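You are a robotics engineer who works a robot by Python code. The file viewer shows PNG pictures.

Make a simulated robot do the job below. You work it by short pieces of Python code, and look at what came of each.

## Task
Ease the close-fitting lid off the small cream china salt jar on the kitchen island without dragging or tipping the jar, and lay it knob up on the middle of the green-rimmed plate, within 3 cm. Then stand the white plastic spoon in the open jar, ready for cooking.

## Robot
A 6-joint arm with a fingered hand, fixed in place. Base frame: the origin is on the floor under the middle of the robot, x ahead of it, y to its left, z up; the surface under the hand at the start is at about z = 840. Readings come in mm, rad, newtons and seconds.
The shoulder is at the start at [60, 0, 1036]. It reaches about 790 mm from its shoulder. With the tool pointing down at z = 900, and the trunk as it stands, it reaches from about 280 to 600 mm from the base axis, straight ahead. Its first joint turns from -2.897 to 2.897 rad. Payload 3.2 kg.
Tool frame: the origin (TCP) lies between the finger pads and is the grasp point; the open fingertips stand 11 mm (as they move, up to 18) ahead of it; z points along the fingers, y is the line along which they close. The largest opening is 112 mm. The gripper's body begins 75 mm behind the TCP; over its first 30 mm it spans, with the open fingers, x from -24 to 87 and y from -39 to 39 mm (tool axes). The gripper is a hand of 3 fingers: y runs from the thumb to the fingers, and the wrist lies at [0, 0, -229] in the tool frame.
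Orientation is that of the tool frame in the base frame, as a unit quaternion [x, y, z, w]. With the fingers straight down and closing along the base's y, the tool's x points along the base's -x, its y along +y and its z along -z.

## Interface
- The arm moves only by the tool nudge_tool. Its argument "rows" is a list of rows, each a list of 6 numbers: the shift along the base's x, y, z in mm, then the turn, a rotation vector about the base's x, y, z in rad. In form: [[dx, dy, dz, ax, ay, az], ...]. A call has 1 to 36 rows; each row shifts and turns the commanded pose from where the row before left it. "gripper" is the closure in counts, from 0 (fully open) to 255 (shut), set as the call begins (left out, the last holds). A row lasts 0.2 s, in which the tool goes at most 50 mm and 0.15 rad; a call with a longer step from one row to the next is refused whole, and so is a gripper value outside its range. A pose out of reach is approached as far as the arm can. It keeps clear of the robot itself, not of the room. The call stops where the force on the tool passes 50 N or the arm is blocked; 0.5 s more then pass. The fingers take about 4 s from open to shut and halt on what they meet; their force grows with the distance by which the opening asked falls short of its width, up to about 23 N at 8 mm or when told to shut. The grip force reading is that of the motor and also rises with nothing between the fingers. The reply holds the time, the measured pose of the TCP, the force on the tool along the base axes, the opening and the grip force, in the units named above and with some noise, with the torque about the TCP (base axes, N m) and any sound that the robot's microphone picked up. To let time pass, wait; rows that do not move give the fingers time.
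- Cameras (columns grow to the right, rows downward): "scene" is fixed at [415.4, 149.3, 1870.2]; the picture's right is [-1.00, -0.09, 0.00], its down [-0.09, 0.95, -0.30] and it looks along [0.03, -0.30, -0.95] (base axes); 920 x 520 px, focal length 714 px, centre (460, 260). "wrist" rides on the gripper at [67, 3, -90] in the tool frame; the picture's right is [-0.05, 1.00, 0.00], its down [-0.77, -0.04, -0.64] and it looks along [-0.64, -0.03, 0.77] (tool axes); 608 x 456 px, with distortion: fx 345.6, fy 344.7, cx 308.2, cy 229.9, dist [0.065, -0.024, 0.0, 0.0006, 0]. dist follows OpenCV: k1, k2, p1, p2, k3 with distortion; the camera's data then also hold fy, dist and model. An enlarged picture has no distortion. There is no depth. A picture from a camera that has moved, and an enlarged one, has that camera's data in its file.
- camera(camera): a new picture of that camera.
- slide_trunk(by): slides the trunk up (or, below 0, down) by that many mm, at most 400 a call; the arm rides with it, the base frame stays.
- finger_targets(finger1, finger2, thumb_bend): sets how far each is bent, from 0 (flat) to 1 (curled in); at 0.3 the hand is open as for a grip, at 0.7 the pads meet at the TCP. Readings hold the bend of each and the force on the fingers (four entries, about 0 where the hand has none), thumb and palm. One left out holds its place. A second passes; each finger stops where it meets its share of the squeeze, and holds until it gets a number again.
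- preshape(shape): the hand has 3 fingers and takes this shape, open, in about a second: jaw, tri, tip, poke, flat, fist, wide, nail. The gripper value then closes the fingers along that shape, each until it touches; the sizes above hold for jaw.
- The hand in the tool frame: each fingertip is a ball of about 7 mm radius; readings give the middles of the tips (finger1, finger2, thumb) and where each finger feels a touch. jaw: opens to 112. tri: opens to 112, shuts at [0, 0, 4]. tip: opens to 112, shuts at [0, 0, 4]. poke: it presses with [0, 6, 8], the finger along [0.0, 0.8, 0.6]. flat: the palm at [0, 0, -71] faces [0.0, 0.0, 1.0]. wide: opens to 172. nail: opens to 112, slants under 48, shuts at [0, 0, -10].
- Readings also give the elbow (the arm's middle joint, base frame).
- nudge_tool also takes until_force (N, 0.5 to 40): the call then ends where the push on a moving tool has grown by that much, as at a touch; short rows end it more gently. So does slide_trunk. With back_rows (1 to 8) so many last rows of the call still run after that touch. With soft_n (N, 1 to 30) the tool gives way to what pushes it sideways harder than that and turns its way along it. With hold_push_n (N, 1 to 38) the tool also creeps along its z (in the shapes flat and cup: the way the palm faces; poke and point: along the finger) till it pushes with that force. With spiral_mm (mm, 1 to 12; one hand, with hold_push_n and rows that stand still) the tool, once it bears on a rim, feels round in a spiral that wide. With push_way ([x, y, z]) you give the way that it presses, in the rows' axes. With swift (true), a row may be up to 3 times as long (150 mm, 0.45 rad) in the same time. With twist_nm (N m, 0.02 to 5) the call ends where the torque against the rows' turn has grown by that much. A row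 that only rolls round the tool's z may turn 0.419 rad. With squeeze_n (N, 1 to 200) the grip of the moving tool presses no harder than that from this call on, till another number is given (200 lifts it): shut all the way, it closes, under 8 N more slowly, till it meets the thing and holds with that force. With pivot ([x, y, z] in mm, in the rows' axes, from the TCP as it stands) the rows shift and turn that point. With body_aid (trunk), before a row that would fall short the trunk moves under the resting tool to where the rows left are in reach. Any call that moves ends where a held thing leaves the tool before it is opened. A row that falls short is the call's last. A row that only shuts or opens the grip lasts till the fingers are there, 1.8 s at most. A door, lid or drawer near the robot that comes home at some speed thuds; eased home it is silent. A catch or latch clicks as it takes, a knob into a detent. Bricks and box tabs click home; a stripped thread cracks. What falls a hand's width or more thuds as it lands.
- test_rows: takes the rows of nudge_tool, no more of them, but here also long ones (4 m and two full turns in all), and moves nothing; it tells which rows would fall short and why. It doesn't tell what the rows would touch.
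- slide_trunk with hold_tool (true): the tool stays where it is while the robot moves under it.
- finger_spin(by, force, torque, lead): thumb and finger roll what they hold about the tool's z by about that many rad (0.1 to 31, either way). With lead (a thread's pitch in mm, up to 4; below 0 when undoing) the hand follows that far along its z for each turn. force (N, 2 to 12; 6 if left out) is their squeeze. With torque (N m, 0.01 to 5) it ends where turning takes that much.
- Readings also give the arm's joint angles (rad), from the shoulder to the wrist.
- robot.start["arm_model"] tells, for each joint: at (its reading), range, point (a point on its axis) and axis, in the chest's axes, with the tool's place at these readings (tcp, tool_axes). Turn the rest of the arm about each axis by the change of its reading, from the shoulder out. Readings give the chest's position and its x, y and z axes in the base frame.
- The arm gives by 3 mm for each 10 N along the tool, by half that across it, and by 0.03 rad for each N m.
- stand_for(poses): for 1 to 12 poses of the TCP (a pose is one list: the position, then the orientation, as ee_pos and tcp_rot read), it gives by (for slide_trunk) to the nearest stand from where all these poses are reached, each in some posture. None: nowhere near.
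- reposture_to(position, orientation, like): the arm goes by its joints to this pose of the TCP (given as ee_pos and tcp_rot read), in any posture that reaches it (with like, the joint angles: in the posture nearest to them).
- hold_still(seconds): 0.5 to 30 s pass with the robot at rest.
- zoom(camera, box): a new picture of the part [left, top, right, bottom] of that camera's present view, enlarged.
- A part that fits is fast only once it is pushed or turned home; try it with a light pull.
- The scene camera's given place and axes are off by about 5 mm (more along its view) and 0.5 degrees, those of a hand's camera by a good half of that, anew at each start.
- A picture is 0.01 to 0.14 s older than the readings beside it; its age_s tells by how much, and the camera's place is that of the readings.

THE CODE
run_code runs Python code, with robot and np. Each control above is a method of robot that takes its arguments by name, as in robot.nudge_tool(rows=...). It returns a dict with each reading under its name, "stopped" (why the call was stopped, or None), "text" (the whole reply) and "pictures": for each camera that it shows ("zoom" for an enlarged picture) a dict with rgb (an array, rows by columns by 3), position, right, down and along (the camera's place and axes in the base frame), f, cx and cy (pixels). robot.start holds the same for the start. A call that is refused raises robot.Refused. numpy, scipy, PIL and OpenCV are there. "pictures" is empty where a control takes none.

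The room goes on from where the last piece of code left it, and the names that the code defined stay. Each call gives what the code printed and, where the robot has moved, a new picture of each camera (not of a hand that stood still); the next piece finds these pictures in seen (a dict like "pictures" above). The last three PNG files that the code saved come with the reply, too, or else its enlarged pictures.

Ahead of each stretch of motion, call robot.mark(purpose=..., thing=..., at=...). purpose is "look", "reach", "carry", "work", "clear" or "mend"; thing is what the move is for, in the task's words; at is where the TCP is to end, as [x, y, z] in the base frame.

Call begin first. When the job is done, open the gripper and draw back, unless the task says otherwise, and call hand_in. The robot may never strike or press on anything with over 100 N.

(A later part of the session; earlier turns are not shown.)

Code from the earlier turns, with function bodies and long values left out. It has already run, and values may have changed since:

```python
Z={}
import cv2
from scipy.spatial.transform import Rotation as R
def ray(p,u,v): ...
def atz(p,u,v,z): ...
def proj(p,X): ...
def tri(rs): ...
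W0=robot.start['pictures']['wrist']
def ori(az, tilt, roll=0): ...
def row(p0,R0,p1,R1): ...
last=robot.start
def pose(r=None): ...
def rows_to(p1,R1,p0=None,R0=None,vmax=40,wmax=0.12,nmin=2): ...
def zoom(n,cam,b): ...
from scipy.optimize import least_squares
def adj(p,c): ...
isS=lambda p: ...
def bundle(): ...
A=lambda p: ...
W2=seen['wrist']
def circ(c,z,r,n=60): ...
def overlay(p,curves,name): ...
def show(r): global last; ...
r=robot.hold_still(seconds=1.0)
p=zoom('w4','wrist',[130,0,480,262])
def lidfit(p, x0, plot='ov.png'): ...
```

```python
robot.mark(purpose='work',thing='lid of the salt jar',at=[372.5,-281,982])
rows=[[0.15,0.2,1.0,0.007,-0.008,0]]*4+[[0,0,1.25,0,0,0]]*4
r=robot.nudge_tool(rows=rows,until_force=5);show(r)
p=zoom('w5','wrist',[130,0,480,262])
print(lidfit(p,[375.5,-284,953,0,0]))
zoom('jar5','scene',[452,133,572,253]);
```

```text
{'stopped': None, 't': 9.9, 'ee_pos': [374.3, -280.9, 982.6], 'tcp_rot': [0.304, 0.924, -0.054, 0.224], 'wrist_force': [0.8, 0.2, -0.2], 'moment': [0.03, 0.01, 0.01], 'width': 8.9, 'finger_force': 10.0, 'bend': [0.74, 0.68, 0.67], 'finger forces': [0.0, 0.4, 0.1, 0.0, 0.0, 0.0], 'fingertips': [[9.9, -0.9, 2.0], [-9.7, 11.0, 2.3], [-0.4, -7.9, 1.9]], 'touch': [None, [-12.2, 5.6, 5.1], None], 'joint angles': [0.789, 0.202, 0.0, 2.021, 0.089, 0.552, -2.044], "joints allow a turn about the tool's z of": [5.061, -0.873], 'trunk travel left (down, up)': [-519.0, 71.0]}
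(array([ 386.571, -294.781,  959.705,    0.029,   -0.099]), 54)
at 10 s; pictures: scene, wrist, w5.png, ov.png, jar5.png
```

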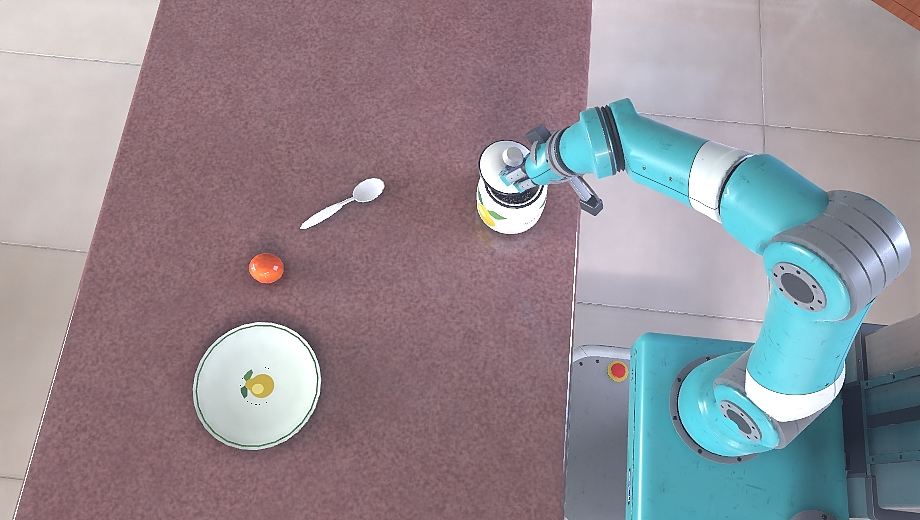

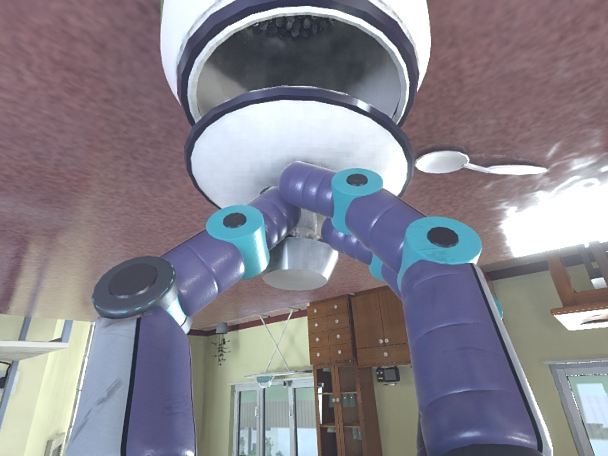

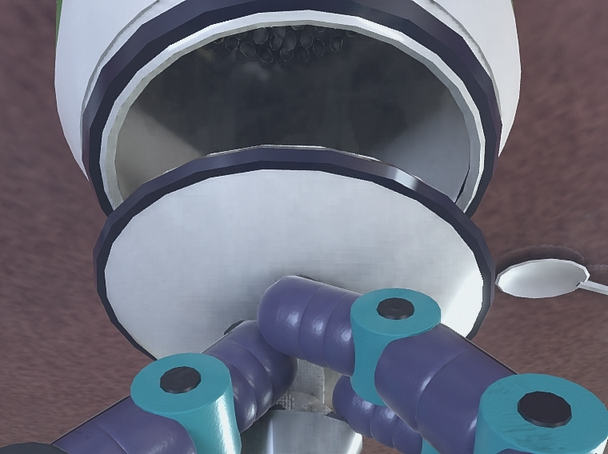

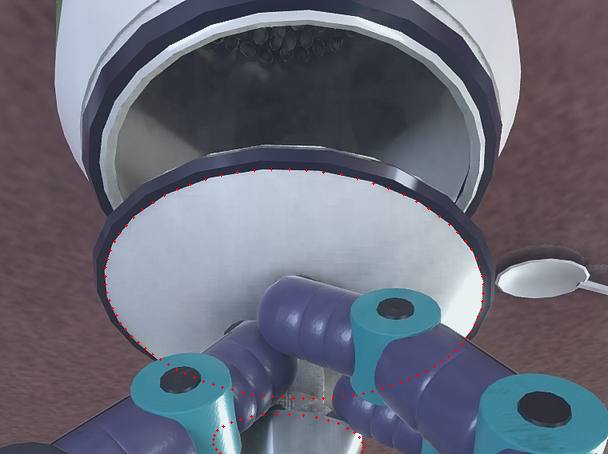

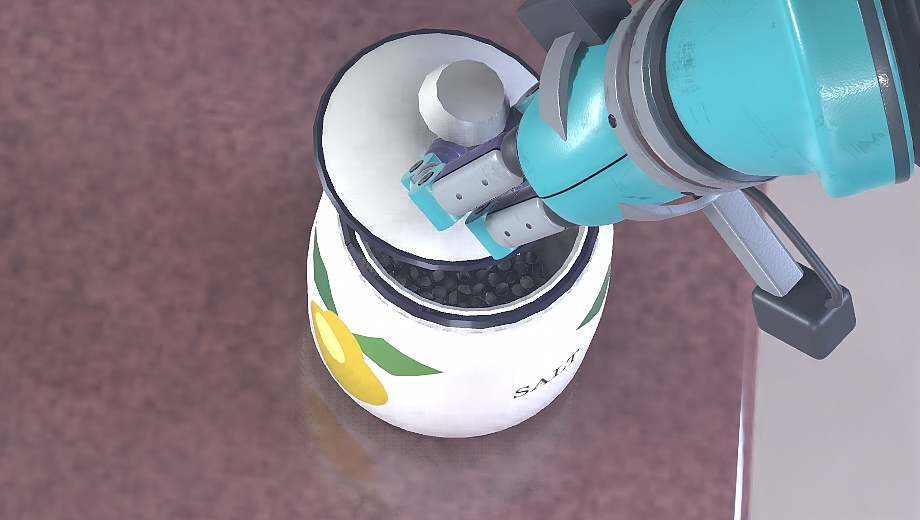

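```python
r=robot.hold_still(seconds=0.6);show(r)
p=zoom('w6','wrist',[160,70,440,300])
print(lidfit(p,[386.5,-294,959,-0.05,-0.2]))
zoom('w6b','wrist',[240,150,370,300])
zoom('jar6','scene',[465,128,560,215]);
```

```text
{'stopped': None, 't': 10.5, 'ee_pos': [374.1, -280.8, 982.8], 'tcp_rot': [0.305, 0.924, -0.055, 0.224], 'wrist_force': [-0.6, -0.8, 0.4], 'mean force': [0.08, 0.09, 0.08], 'moment': [-0.05, 0.01, -0.03], 'width': 0.0, 'finger_force': 2.1, 'bend': [0.72, 0.67, 0.7], 'finger forces': [0.1, 0.0, 0.0, 0.1, 0.0, 0.0], 'fingertips': [[10.2, 2.2, 3.9], [-9.4, 10.1, 4.2], [0.1, -6.6, 3.6]], 'joint angles': [0.789, 0.201, 0.0, 2.021, 0.089, 0.552, -2.044], 'trunk travel left (down, up)': [-519.0, 71.0]}
(array([ 388.441, -300.629,  948.445,    0.003,   -0.005]), 50)
at 10 s; pictures: scene, wrist, ov.png, w6b.png, jar6.png
```

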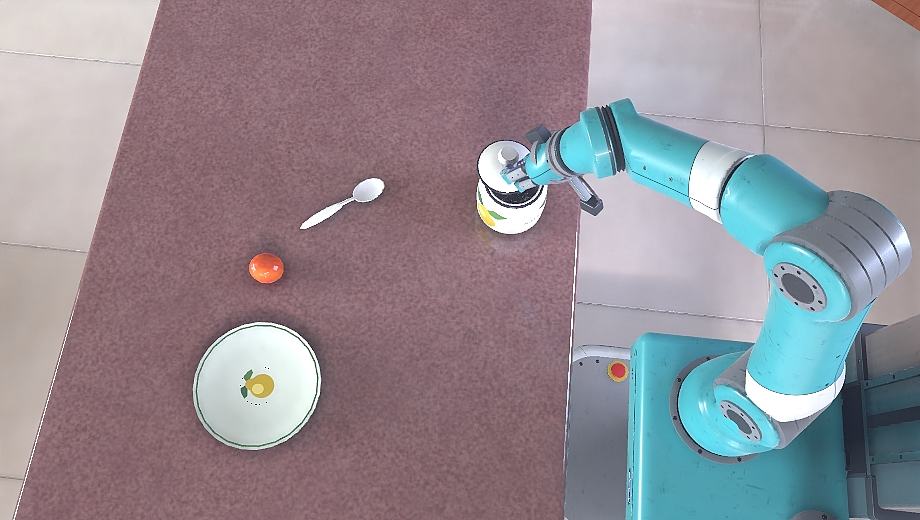

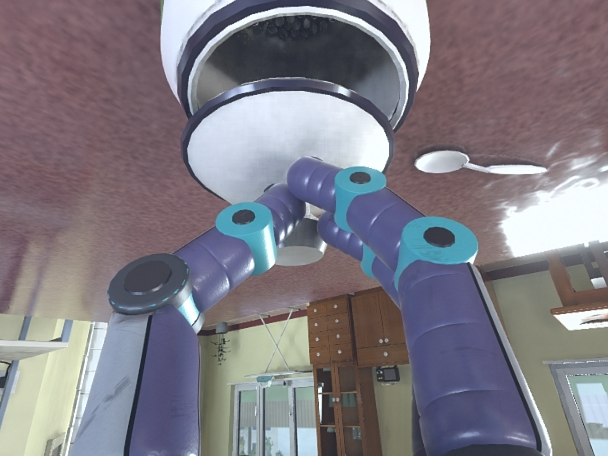

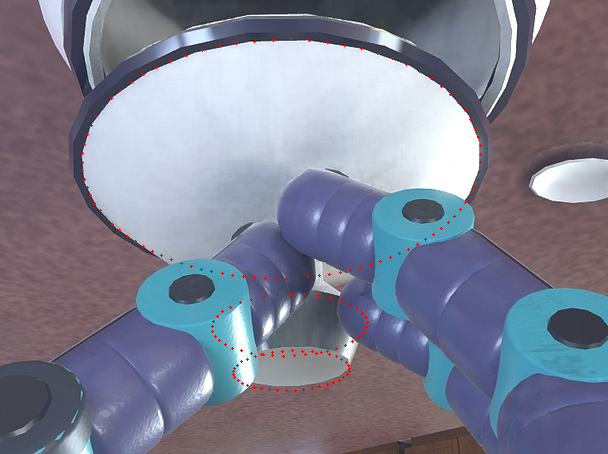

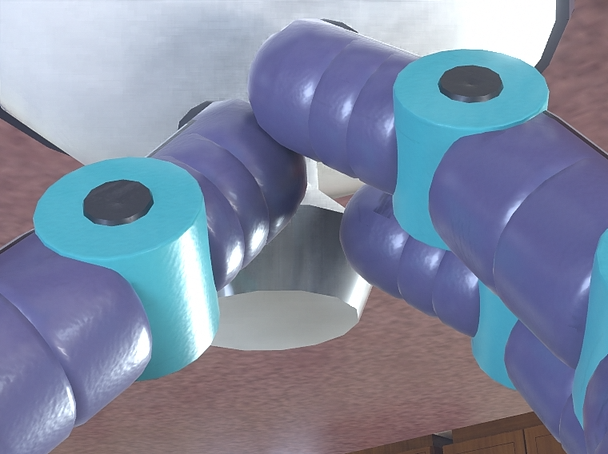

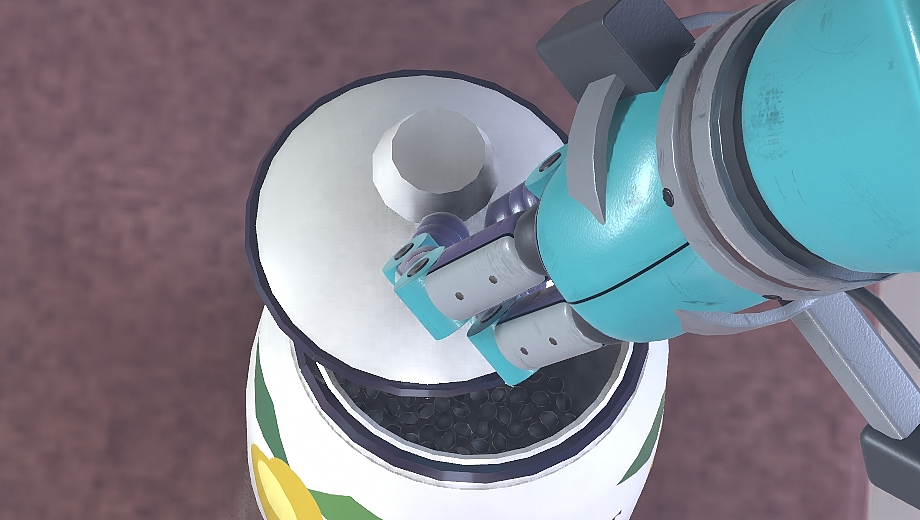

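```python
print('scene knob',atz(A(Z['jar6']),438,152,990.1),'orig',atz(A(Z['jar']),481,146,984.7))
K=np.array([387.5,-300.2]); oD=ori(-35.6,0)
p0,R0=pose(); rad=np.array([np.cos(np.radians(-35.6)),np.sin(np.radians(-35.6)),0]); ty=oD.apply([0,1,0])
tgt=np.r_[K,974.5]-2*ty
def rows_via(P,Rs):
    return [list(map(float,np.r_[P[i+1]-P[i],(Rs[i+1]*Rs[i].inv()).as_rotvec()])) for i in range(len(P)-1)]
ss=lambda t:(lambda u:u*u*(3-2*u))(np.clip(t,0,1))
n=13;w=(oD*R0.inv()).as_rotvec();back=p0-5*rad+[0,0,2]
P=[p0+(back-p0)*ss(i/1.5)+(tgt-back)*ss((i-7)/6) for i in range(n+1)]
Rs=[R.from_rotvec(w*ss(i/10))*R0 for i in range(n+1)]
rows=rows_via(P,Rs);t=robot.test_rows(rows=rows);print(t['text'],tgt)
if t['text'].startswith('every'):
    robot.mark(purpose='mend',thing='lid of the salt jar',at=list(map(float,tgt)))
    r=robot.nudge_tool(rows=rows,gripper=155);show(r)
    p=zoom('w7','wrist',[160,60,440,290])
    print(lidfit(p,[388,-300,948.5,0,0]))
```

```text
scene knob [ 387.372 -299.35   990.1  ] orig [ 374.662 -283.083  984.7  ]
every row is in reach
fingertips at the last pose, as now bent (base frame): [[379.0, -295.0, 970.0], [400.0, -300.0, 969.0], [382.0, -308.0, 971.0]] [ 386.336 -301.826  974.5  ]
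{'stopped': None, 't': 13.4, 'ee_pos': [384.2, -301.7, 974.6], 'tcp_rot': [0.306, 0.952, 0.001, 0.001], 'wrist_force': [0.7, 0.0, 0.5], 'moment': [0.05, -0.02, 0.0], 'width': 43.7, 'finger_force': 0.0, 'bend': [0.54, 0.54, 0.54], 'finger forces': [0.0, 0.0, 0.0, 0.0, 0.1, 0.0], 'fingertips': [[10.2, 28.4, 3.5], [-10.4, 28.7, 5.2], [-0.5, -29.5, 3.2]], 'joint angles': [0.75, 0.571, 0.0, 1.374, -0.401, 1.419, -2.107], "joints allow a turn about the tool's z of": [5.061, -0.873], 'trunk travel left (down, up)': [-519.0, 71.0]}
(array([ 389.361, -301.304,  948.901,   -0.004,   -0.001]), 43)
at 13 s; pictures: scene, wrist, w7.png, ov.png
```

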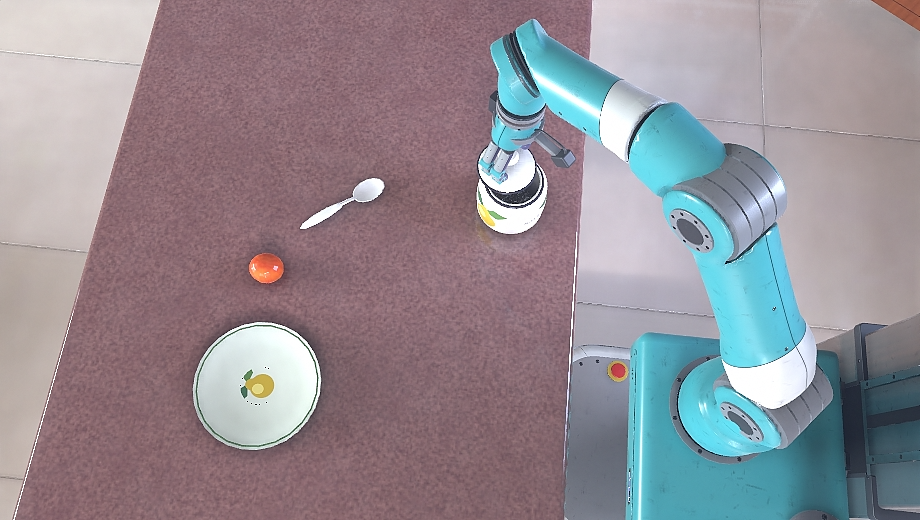

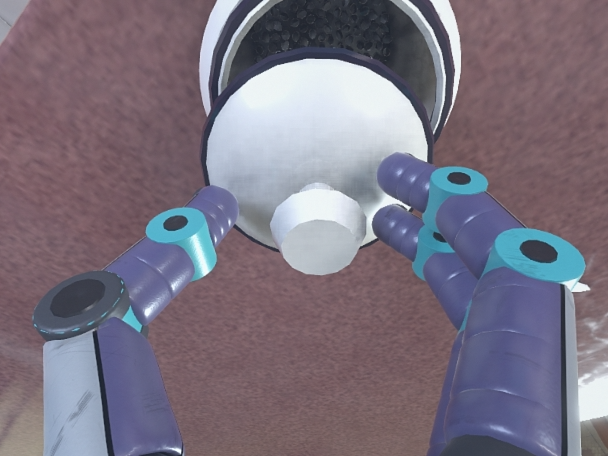

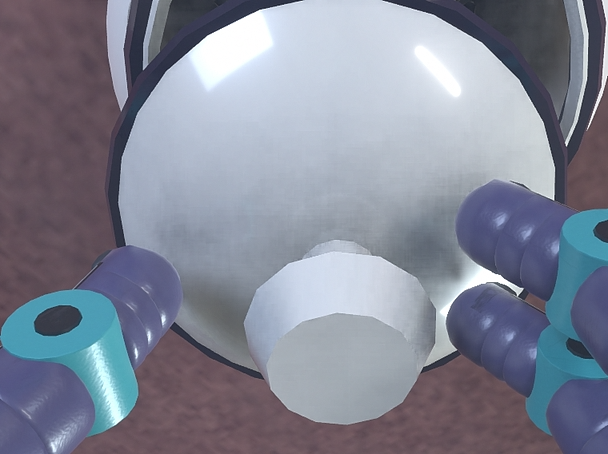

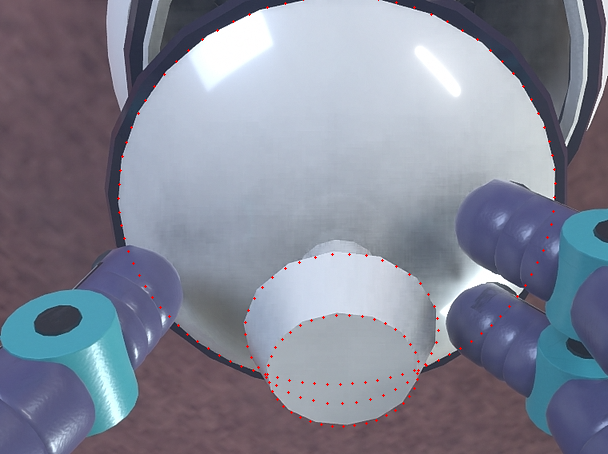

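```python
def toolpose(p):
    Mt=R.from_quat(robot.start['tcp_rot']).inv().as_matrix()@np.c_[W0['right'],W0['down'],W0['along']]
    ct=R.from_quat(robot.start['tcp_rot']).inv().apply(W0['position']-np.array(robot.start['ee_pos']))
    Rt=R.from_matrix(np.c_[p['right'],p['down'],p['along']]@Mt.T); return p['position']-Rt.apply(ct),Rt
pt,Rt=toolpose(Z['w7']);d=np.array([389.0,-301.1,974.7])-2*ty-pt;print(pt,d)
robot.mark(purpose='mend',thing='lid of the salt jar',at=list(map(float,pt+d)))
r=robot.nudge_tool(rows=[list(d/2)+[0,0,0]]*2+[[0]*6]*9,gripper=241,squeeze_n=10);show(r)
p=zoom('w8','wrist',[160,50,450,290])
print(lidfit(p,[389,-301,949,0,0]))
```

```text
[ 383.898 -302.922  975.482] [ 3.938  0.196 -0.782]
{'stopped': None, 't': 15.7, 'ee_pos': [389.8, -301.3, 973.2], 'tcp_rot': [0.306, 0.952, 0.003, 0.003], 'wrist_force': [0.4, -0.1, 1.3], 'mean force': [0.24, -0.05, 1.49], 'moment': [0.05, -0.11, -0.01], 'width': 16.6, 'finger_force': 10.3, 'bend': [0.67, 0.67, 0.64], 'finger forces': [5.5, 6.8, 0.0, 0.0, 7.9, 0.1], 'fingertips': [[11.0, 11.6, 2.7], [-10.1, 10.9, 2.8], [0.9, -13.0, 2.1]], 'touch': [[7.4, 11.7, 3.2], [-6.5, 11.0, 4.7], [0.0, -13.0, -5.7]], 'joint angles': [0.745, 0.579, 0.0, 1.358, -0.4, 1.422, -2.103], "joints allow a turn about the tool's z of": [5.061, -0.873], 'trunk travel left (down, up)': [-519.0, 71.0]}
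(array([ 389.054, -300.733,  950.286,   -0.036,    0.002]), 41)
at 16 s; pictures: scene, wrist, w8.png, ov.png
```

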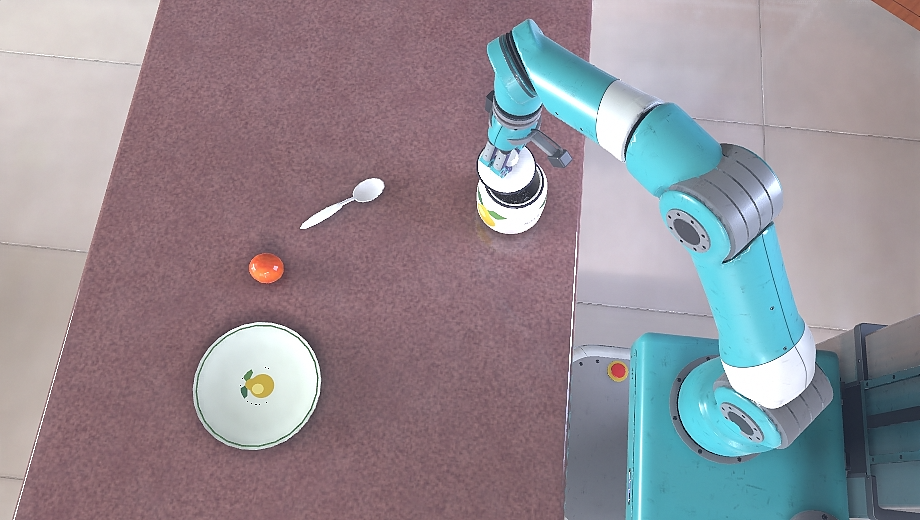

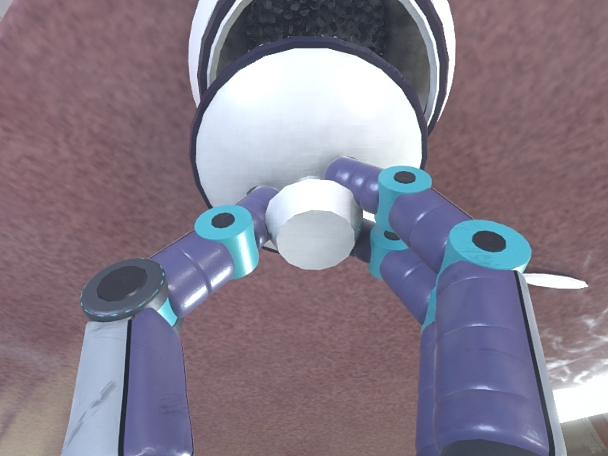

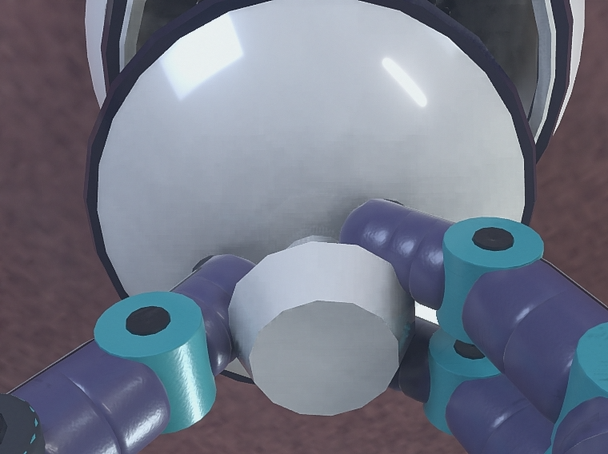

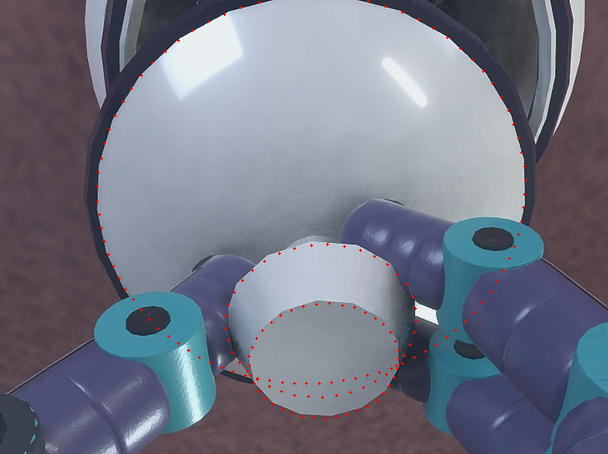

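```python
robot.mark(purpose='carry',thing='lid of the salt jar',at=[389,-302,982])
r=robot.nudge_tool(rows=[[0,0,z,0,0,0] for z in (1,2,3,3)]);show(r)
p=zoom('w9','wrist',[160,50,450,290])
print(lidfit(p,[389,-301,958,0,0]))
```

```text
{'stopped': None, 't': 16.8, 'ee_pos': [389.9, -302.7, 981.7], 'tcp_rot': [0.305, 0.952, 0.001, 0.002], 'wrist_force': [0.0, 0.3, -1.1], 'moment': [0.03, 0.01, 0.0], 'width': 16.1, 'finger_force': 10.2, 'bend': [0.66, 0.67, 0.65], 'finger forces': [4.6, 5.7, 0.1, 0.0, 8.0, 0.1], 'fingertips': [[11.0, 11.6, 2.7], [-9.8, 12.7, 3.0], [0.9, -13.0, 2.1]], 'touch': [[6.8, 13.0, -0.8], [-6.9, 11.8, 1.7], [-1.1, -12.1, -2.7]], 'joint angles': [0.745, 0.574, 0.0, 1.335, -0.415, 1.457, -2.115], "joints allow a turn about the tool's z of": [5.061, -0.873], 'trunk travel left (down, up)': [-519.0, 71.0]}
(array([ 390.269, -302.419,  956.323,   -0.047,    0.018]), 39)
at 17 s; pictures: scene, wrist, w9.png, ov.png
```

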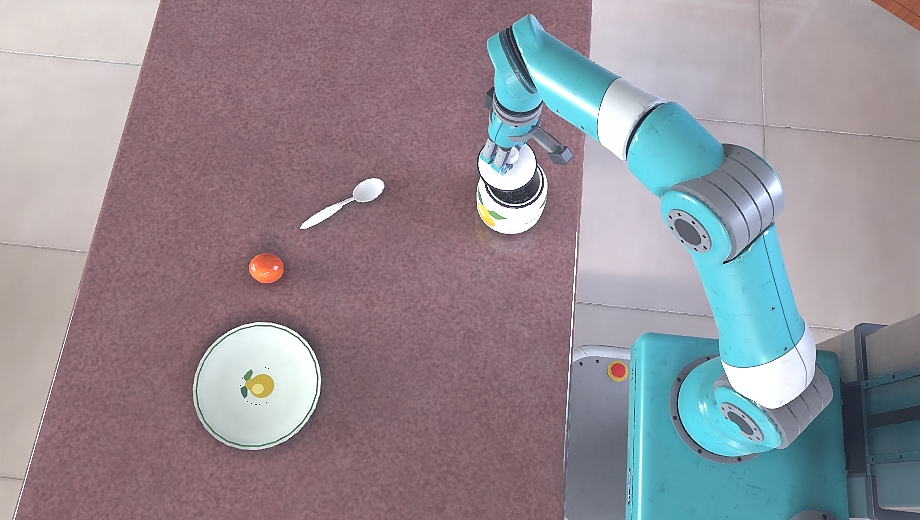

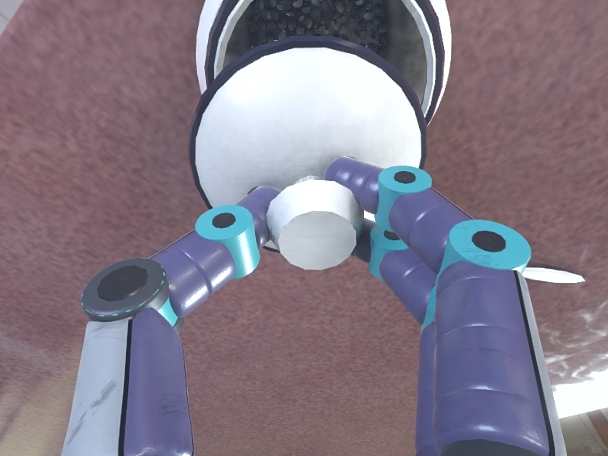

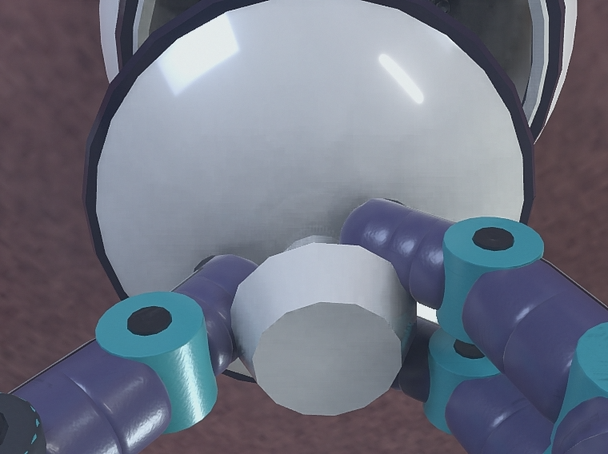

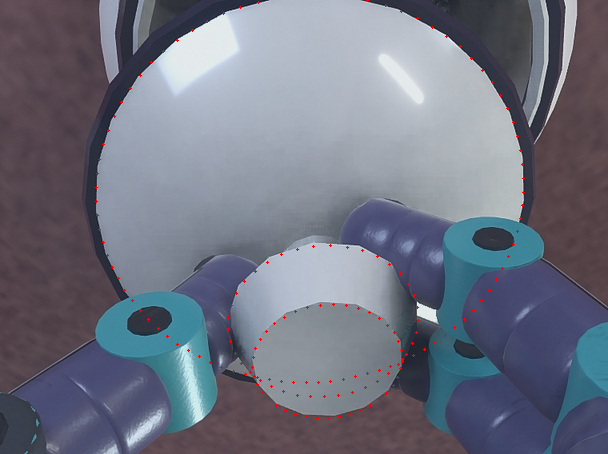

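```python
p0,R0=pose()
def bez(C,t):
    C=[np.array(c,float) for c in C]
    while len(C)>1: C=[a+(b-a)*t for a,b in zip(C[:-1],C[1:])]
    return C[0]
tgt=np.array([686,31,912.]);n=22
s=[ss(i/n) for i in range(n+1)]
P=[bez([p0,p0+[25,20,45],[640,25,965],tgt],u) for u in s]
Rs=[R0]+[ori(-35.6+38.2*u,21*ss((u-0.35)/0.65)) for u in s[1:]]
rows=rows_via(P,Rs);print(max(np.linalg.norm(r[:3]) for r in rows))
t=robot.test_rows(rows=rows+[[7,0,-20,0,0,0],[0,0,-10,0,0,0]]);print(t['text'])
if t['text'].startswith('every'):
    robot.mark(purpose='carry',thing='lid of the salt jar',at=[693,31,890])
    r=robot.nudge_tool(rows=rows);show(r)
    p=zoom('w10','wrist',[160,50,450,290])
    pt,Rt=toolpose(p);print(pt)
    print(lidfit(p,list(pt+Rt.apply([0,0,25]))+[0,-0.36]))
    zoom('plate10','scene',[180,310,335,465])
    zoom('jar10','scene',[462,145,562,240])
```

```text
42.58206382059286
every row is in reach
fingertips at the last pose, as now bent (base frame): [[684.0, 43.0, 877.0], [702.0, 44.0, 884.0], [694.0, 19.0, 881.0]]
{'stopped': None, 't': 21.7, 'ee_pos': [685.6, 31.9, 912.4], 'tcp_rot': [-0.021, 0.983, 0.005, 0.181], 'wrist_force': [-0.2, 0.8, -1.7], 'moment': [0.0, 0.01, -0.03], 'width': 16.0, 'finger_force': 9.9, 'bend': [0.67, 0.67, 0.65], 'finger forces': [5.1, 5.5, 0.0, 0.1, 8.3, 0.1], 'fingertips': [[11.0, 11.6, 2.7], [-9.8, 10.8, 3.3], [0.9, -13.0, 2.1]], 'touch': [[7.2, 12.6, -0.8], [-6.6, 12.9, 1.0], [-0.5, -13.5, -2.8]], 'joint angles': [-0.051, 1.124, 0.0, 0.6, -0.342, 1.237, -1.906], "joints allow a turn about the tool's z of": [4.887, -1.047], 'trunk travel left (down, up)': [-519.0, 71.0]}
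[684.456  29.837 913.651]
(array([693.484,  32.232, 890.09 ,  -0.034,  -0.371]), 36)
at 22 s; pictures: scene, wrist, ov.png, plate10.png, jar10.png
```

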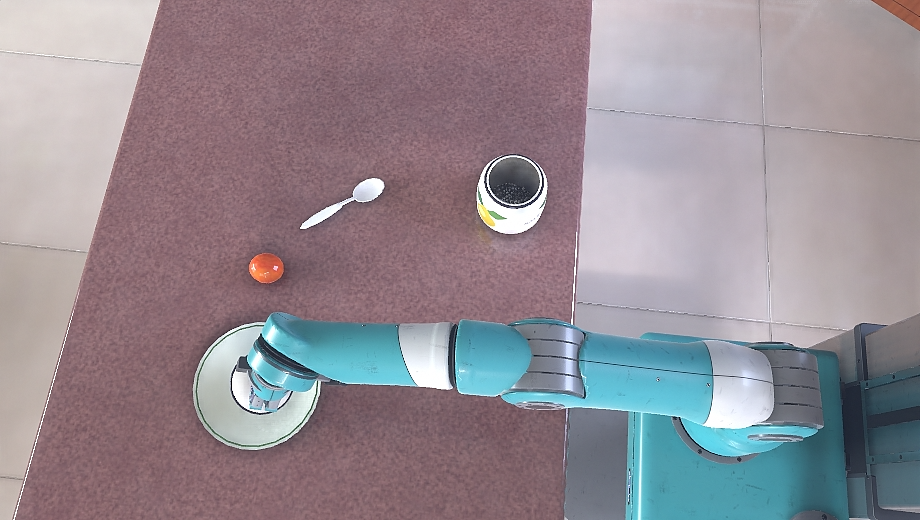

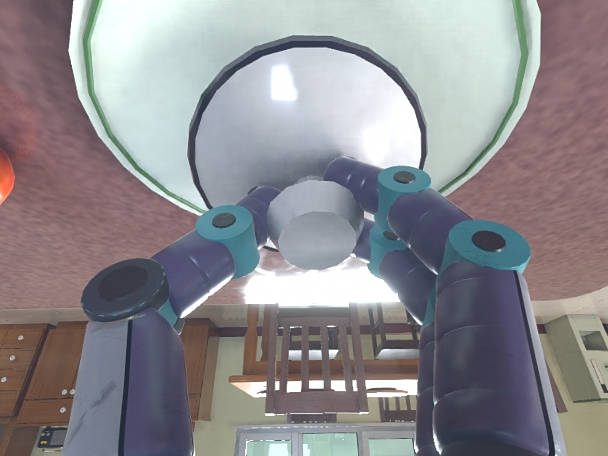

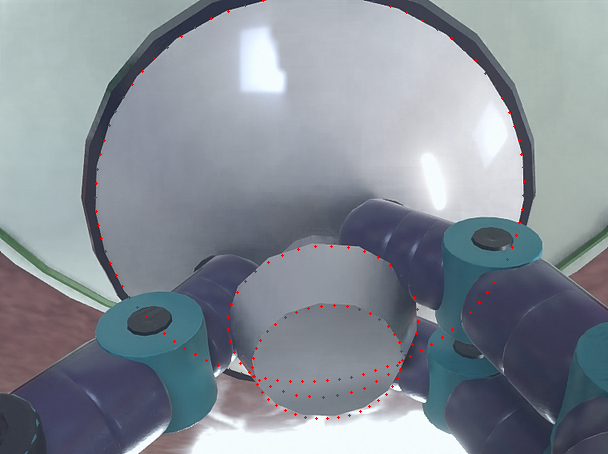

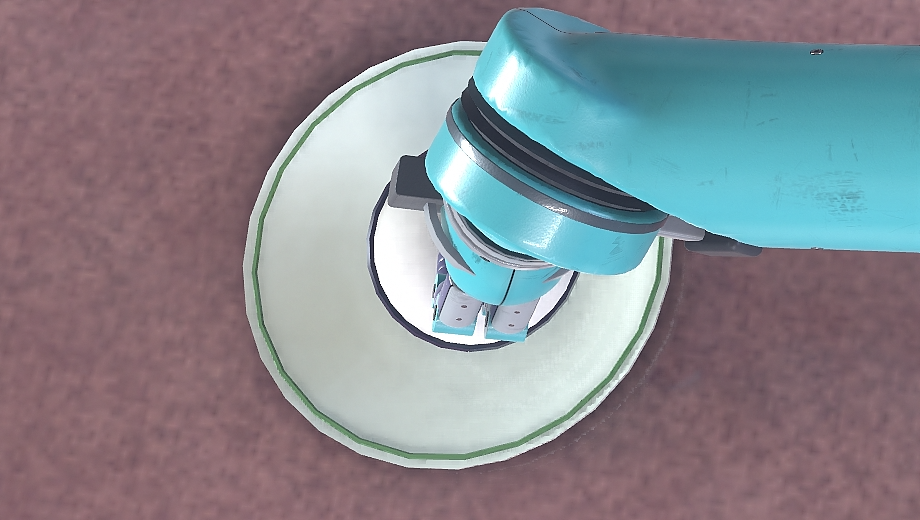

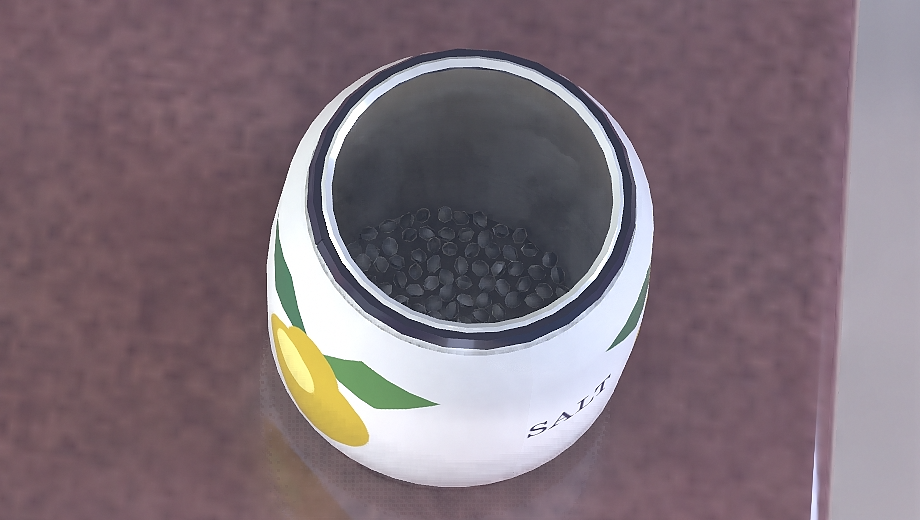

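```python
W10=seen['wrist']
robot.mark(purpose='carry',thing='lid of the salt jar',at=[692,31,888])
rows=[[2,0,-4,0,0,0]]*3+[[0,0,-3,0,0,0]]+[[0,0,-1.5,0,0,0]]*11
r=robot.nudge_tool(rows=rows,until_force=2.0);show(r)
p=zoom('w11','wrist',[150,20,460,280])
pt,Rt=toolpose(p);print(pt)
print(lidfit(p,list(pt+Rt.apply([0,0,25]))+[0,-0.36]))
```

```text
{'stopped': "stopped in row 11: the force on the tool changed by as much as was asked; the commanded pose now lies on the row's line, as far along as the tool got", 't': 24.3, 'ee_pos': [691.5, 32.9, 890.6], 'tcp_rot': [-0.021, 0.983, 0.005, 0.18], 'wrist_force': [-0.4, -0.1, -0.5], 'moment': [0.02, 0.05, 0.02], 'width': 15.1, 'finger_force': 10.1, 'bend': [0.67, 0.67, 0.65], 'finger forces': [7.4, 4.8, 0.0, 0.0, 10.6, 0.1], 'fingertips': [[11.0, 11.6, 2.7], [-9.8, 10.8, 3.3], [0.9, -13.0, 2.1]], 'touch': [[7.5, 11.2, 1.9], [-7.6, 13.7, -0.9], [0.7, -12.7, -1.6]], 'joint angles': [-0.051, 1.197, 0.0, 0.529, -0.342, 1.237, -1.906], "joints allow a turn about the tool's z of": [4.887, -1.047], 'trunk travel left (down, up)': [-519.0, 71.0], 'stopped in row 11': "the force on the tool changed by as much as was asked; the commanded pose now lies on the row's line, as far along as the tool got"}
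[690.811  30.063 892.282]
(array([699.479,  32.453, 868.486,  -0.026,  -0.354]), 52)
at 24 s; pictures: scene, wrist, w11.png, ov.png
```

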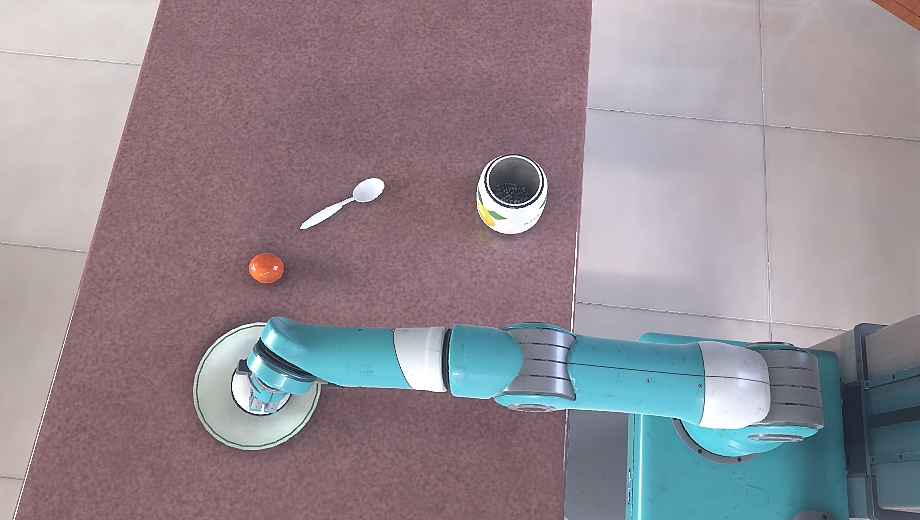

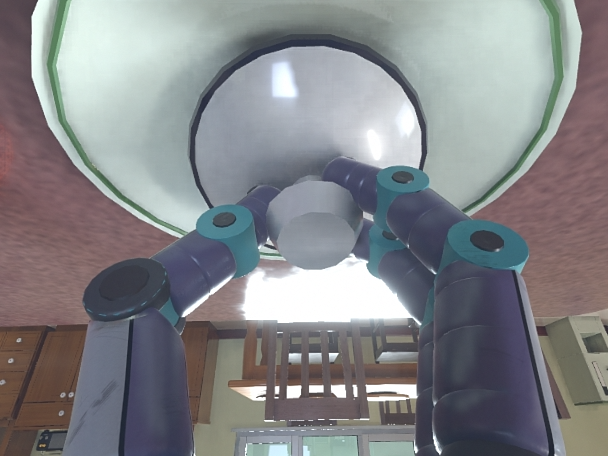

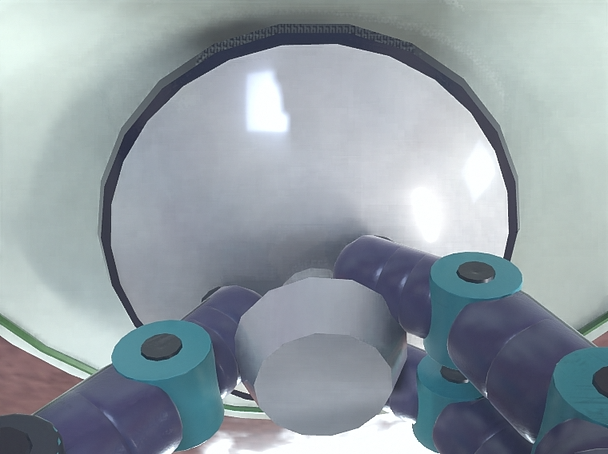

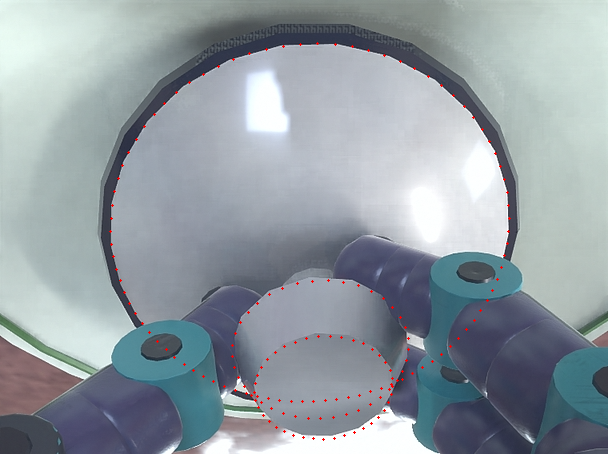

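```python
robot.mark(purpose='clear',thing='lid of the salt jar',at=[694.5,31,885])
rows=[[0,0,-0.5,0,0,0],[1,0,-2,0,0,0],[1,0,-2,0,0,0],[1,0,-1.5,0,0,0]]+[[0]*6]*3
r=robot.nudge_tool(rows=rows,gripper=155);show(r)
p=zoom('w12','wrist',[150,20,460,280])
print(lidfit(p,[709,32,855,0,0]))
zoom('plate12','scene',[180,310,335,465]);
```

```text
{'stopped': None, 't': 26.6, 'ee_pos': [695.2, 33.3, 885.9], 'tcp_rot': [-0.022, 0.983, 0.004, 0.181], 'wrist_force': [0.9, -0.7, 0.2], 'mean force': [-0.04, -0.02, -0.1], 'moment': [-0.02, -0.05, 0.01], 'width': 45.4, 'finger_force': 0.0, 'bend': [0.54, 0.54, 0.53], 'finger forces': [0.0, 0.0, 0.0, 0.0, 0.0, 0.0], 'fingertips': [[10.3, 29.1, 4.0], [-10.1, 29.8, 3.8], [-0.7, -29.9, 2.6]], 'joint angles': [-0.051, 1.229, 0.0, 0.483, -0.347, 1.253, -1.911], "joints allow a turn about the tool's z of": [4.887, -1.047], 'trunk travel left (down, up)': [-519.0, 71.0]}
(array([594.513,  55.178, 913.359,  -0.933,   0.196]), 1)
at 27 s; pictures: scene, wrist, w12.png, ov.png, plate12.png
```

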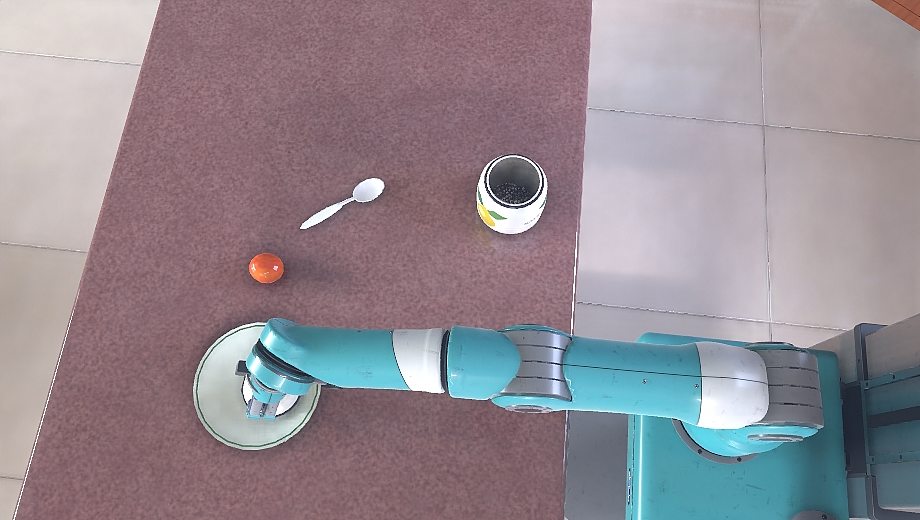

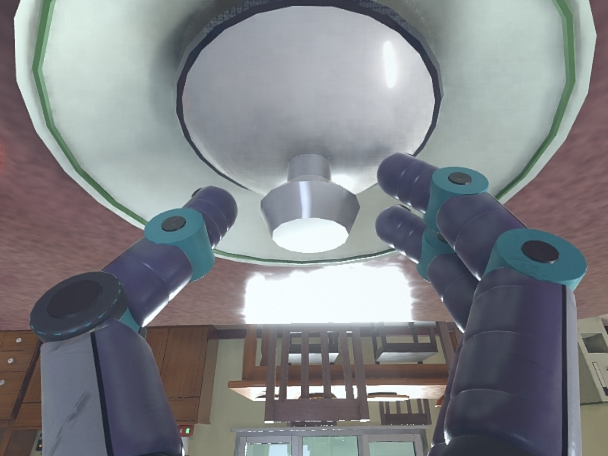

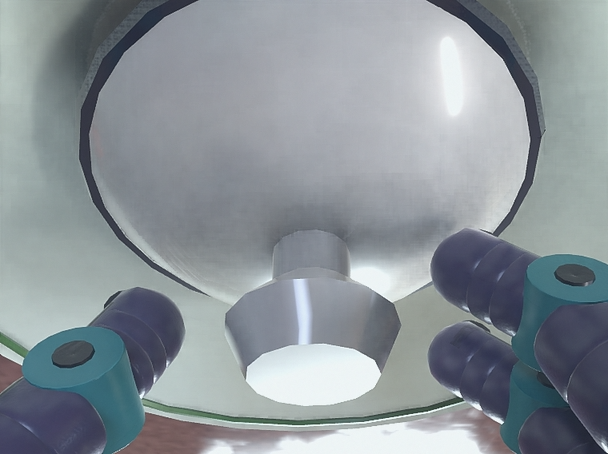

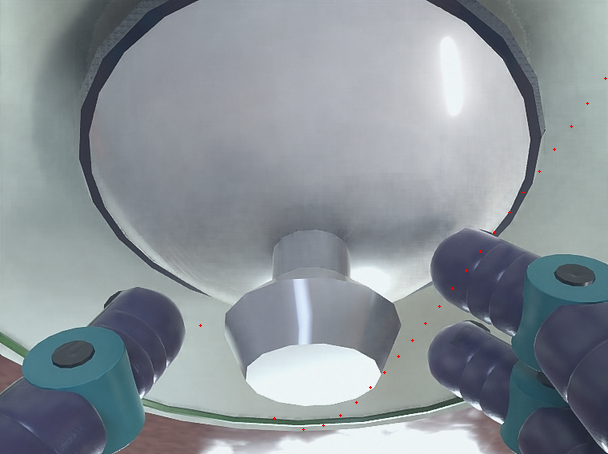

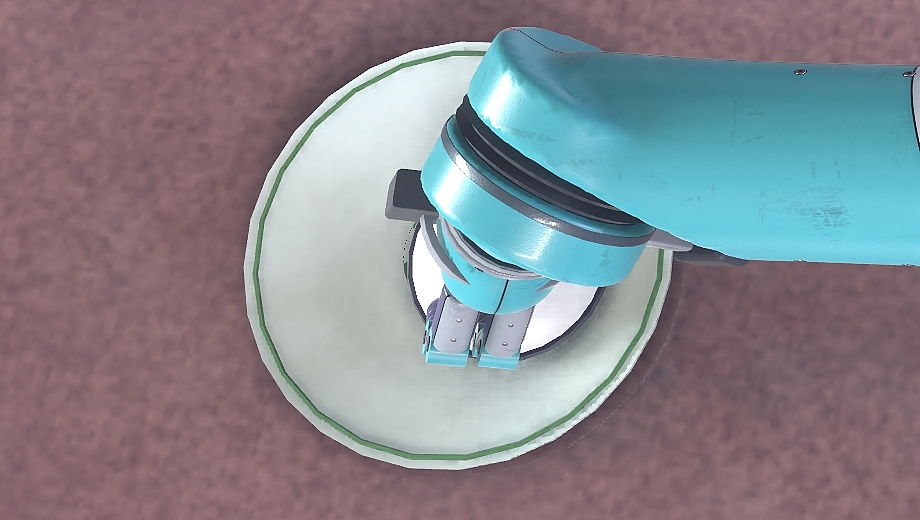

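```python
W12=seen['wrist']
def fitc(p,uv,r=None,z=None,x0=(700,30,855,40)):
    q=A(p)
    def res(x):
        zz=x[2] if z is None else z; rr=x[3] if r is None else r
        return [np.linalg.norm(atz(q,*u,zz)[:2]-x[:2])-rr for u in uv]
    s=least_squares(res,x0);return s.x,np.abs(s.fun).max()
print('lid',fitc(Z['w12'],[(90,133),(96,185),(128,232),(175,277),(528,165),(510,205),(527,115),(505,60),(465,22),(100,85),(135,32)],r=40.6))
print('knob',fitc(Z['w12'],[(246,374),(381,372),(313,343),(313,406)],r=10.7,x0=(700,30,895,10)))
print('lid scene',fitc(Z['plate12'],[(413,258),(421,222),(420,300),(540,349),(575,325),(597,291)],r=40.6,z=855))
print('plate',fitc(Z['plate'],[(254,272),(263,215),(315,123),(456,53),(555,68),(632,130),(662,228),(640,332),(574,416),(470,457),(365,441),(287,378)],z=858,x0=(700,30,858,85)))
print('plate w',fitc(W12,[(38,68),(54,130),(98,186),(570,65),(555,124),(516,180),(300,264),(46,10)],r=86,x0=(700,30,858,85)))
# jar mouth and fill level
print('mouth',fitc(Z['jar10'],[(332,195),(340,150),(385,92),(472,67),(560,97),(604,153),(612,200),(590,268),(530,314),(472,324),(410,310),(352,260)],z=942,x0=(375,-283,942,36)))
for z in (850,860,870,880,890): print(z,[round(float(np.linalg.norm(atz(A(Z['jar10']),*u,z)[:2]-[374.6,-283.1])),1) for u in [(362,232),(400,214),(445,205),(485,212),(525,230),(556,256)]])
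```

```text
lid (array([688.843,  32.511, 857.202,  40.   ]), np.float64(0.9389482766704944))
knob (array([689.32 ,  32.364, 898.316,  10.   ]), np.float64(0.16310968499252))
lid scene (array([689.33 ,  32.628, 855.   ,  40.   ]), np.float64(0.9507677295731227))
plate (array([709.863,  31.482, 858.   ,  85.753]), np.float64(1.0120326540580749))
plate w (array([711.952,  31.79 , 858.116,  85.   ]), np.float64(1.520242532295299))
mouth (array([ 374.844, -281.841,  942.015,   36.723]), np.float64(0.14789846872930923))
850 [37.4, 36.7, 37.2, 36.8, 37.2, 38.0]
860 [34.5, 32.8, 32.7, 32.3, 33.1, 34.7]
870 [32.0, 29.1, 28.2, 27.7, 29.1, 31.8]
880 [30.0, 25.7, 23.8, 23.2, 25.4, 29.2]
890 [28.5, 22.7, 19.4, 18.7, 21.9, 27.2]
at 27 s; pictures: none, as the robot has not moved
```

```python
sp=A(Z['spoon']);ws=A(Z['w1spoon'])
print('bowl',tri([ray(sp,575.5,204),ray(ws,151,212)]),atz(sp,575.5,204,847))
print('bowl tip',atz(sp,640,168,847))
for u in [(443,259),(463,272),(392,281),(408,318),(340,312),(352,350)]: print(u,atz(sp,*u,848))
B=atz(sp,575.5,204,847)
def ori2(az,tilt,xaz): return ori(az,tilt,(az+180-xaz))
def rows_from(P,Rs): return rows_via(P,Rs)
p0,R0=pose();TH=np.array([0,-22.5,3.3])
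oB=ori2(-27,17.5,25); preB=np.r_[B[:2],875]-oB.apply(TH);print(preB)
n=22;s=[ss(i/n) for i in range(n+1)]
up=p0+[-17,0,42]
P=[p0+(up-p0)*ss(i/4.5)+(bez([up,up+[-25,-100,15],preB+[15,90,30],preB],ss((i-3)/(n-3)))-up) for i in range(n+1)]
def trap(t,a=0.2):
    t=np.clip(t,0,1);v=1/(1-a)
    return v*t*t/(2*a) if t<a else (1-v*(1-t)**2/(2*a) if t>1-a else v*(t-a/2))
n=27
P=[p0+(up-p0)*ss(i/4)+(bez([up,up+[-25,-100,15],preB+[15,90,30],preB],ss((i-3)/(n-3)))-up) for i in range(n+1)]
Rs=[R0]+[(lambda u:ori(2.6-29.6*u,21-3.5*u,128*u))(trap((i-3)/(n-3),0.15)) for i in range(1,n+1)]
rowsA=rows_via(P,Rs);print(np.max([[np.linalg.norm(r[:3]),np.linalg.norm(r[3:])] for r in rowsA],0))
dn=[[0,0,-29,0,0,0]]
oE=ori2(-70,10,-5);pE=np.array([474,-180,849])-oE.apply(TH)
oG=ori2(-17,-5,-17);pG=np.array([555,-205,852.])
oS=ori2(15,70,15);pS=np.array([388,-279,965.])
more=[row(preB+[0,0,-29],oB,pE,oE),row(pE,oE,pG,oG),row(pG,oG,pG+[-20,0,60],oG),row(pG+[-20,0,60],oG,pS+[35,9,105],oS),row(pS+[35,9,105],oS,pS,oS)]
print(robot.test_rows(rows=rowsA+dn+more)['text'])
```

```text
bowl (array([ 596.654, -286.815,  845.624]), [0.2, 0.2]) [ 596.393 -286.054  847.   ]
bowl tip [ 575.085 -302.506  847.   ]
(443, 259) [ 640.521 -259.54   848.   ]
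(463, 272) [ 632.634 -255.285  848.   ]
(392, 281) [ 657.376 -249.268  848.   ]
(408, 318) [ 649.479 -235.779  848.   ]
(340, 312) [ 673.944 -235.597  848.   ]
(352, 350) [ 667.36  -221.688  848.   ]
[ 604.287 -305.623  883.479]
[23.623  0.134]
every row is in reach
fingertips at the last pose, as now bent (base frame): [[402.0, -306.0, 973.0], [396.0, -309.0, 954.0], [382.0, -251.0, 964.0]]
at 27 s; pictures: scene, wrist
```

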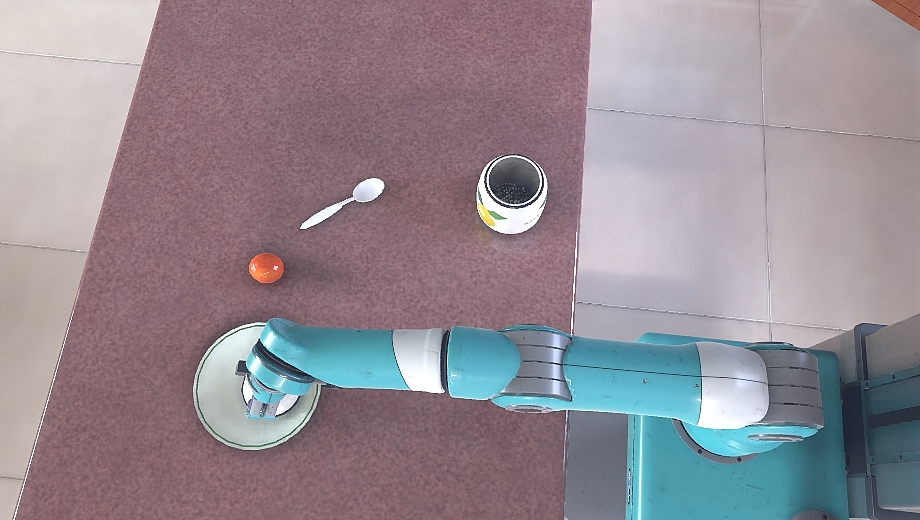

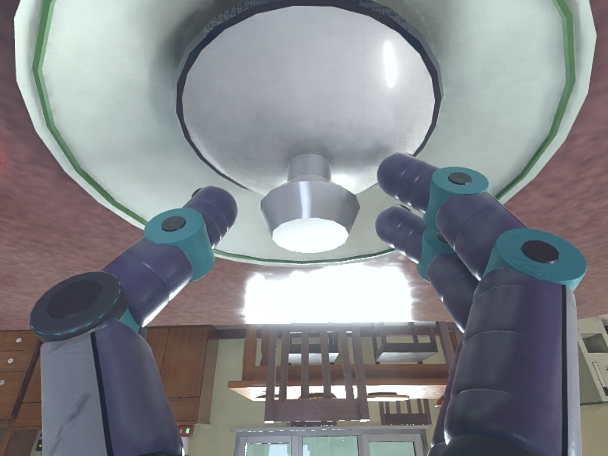

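```python
robot.mark(purpose='clear',thing='lid of the salt jar',at=list(map(float,up)))
r=robot.nudge_tool(rows=rowsA[:4]);show(r)
if r['stopped'] is None:
    robot.mark(purpose='reach',thing='white plastic spoon',at=list(map(float,preB)))
    r=robot.nudge_tool(rows=rowsA[4:],gripper=187);show(r)
    zoom('plate13','scene',[180,310,335,465])
    p=zoom('w13','wrist',[120,0,440,240])
    pt,Rt=toolpose(p);print(pt,pt+Rt.apply(TH))
    overlay(p,[np.array([B,[636.5,-256.8,850.1],[614.3,-272.6,847.3],pt+Rt.apply(TH)])],'ov.png')
```

```text
{'stopped': None, 't': 27.9, 'ee_pos': [677.3, 29.1, 926.7], 'tcp_rot': [-0.016, 0.983, 0.004, 0.183], 'wrist_force': [0.0, -0.1, 0.2], 'moment': [-0.01, 0.0, 0.01], 'width': 45.4, 'finger_force': 0.0, 'bend': [0.54, 0.54, 0.53], 'finger forces': [0.1, 0.0, 0.0, 0.0, 0.0, 0.0], 'fingertips': [[10.3, 29.1, 4.0], [-10.1, 29.8, 3.8], [-0.7, -29.9, 2.6]], 'joint angles': [-0.049, 1.049, 0.0, 0.7, -0.333, 1.204, -1.885], "joints allow a turn about the tool's z of": [4.887, -1.047], 'trunk travel left (down, up)': [-519.0, 71.0]}
{'stopped': None, 't': 32.9, 'ee_pos': [603.2, -307.3, 884.0], 'tcp_rot': [0.965, 0.215, 0.119, 0.094], 'wrist_force': [-0.6, 0.1, 1.1], 'moment': [-0.02, 0.01, 0.02], 'width': 28.6, 'finger_force': 0.1, 'bend': [0.6, 0.59, 0.6], 'finger forces': [0.0, 0.0, 0.0, 0.0, 0.0, 0.0], 'fingertips': [[9.7, 21.0, 4.9], [-9.5, 21.5, 4.5], [-0.3, -22.0, 4.4]], 'joint angles': [0.522, 1.269, 0.0, 0.391, -0.375, 1.391, 0.209], "joints allow a turn about the tool's z of": [2.793, -3.142], 'trunk travel left (down, up)': [-519.0, 71.0]}
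[ 603.4   -304.648  884.486] [ 595.439 -285.099  876.025]
at 33 s; pictures: scene, wrist, plate13.png, w13.png, ov.png
```

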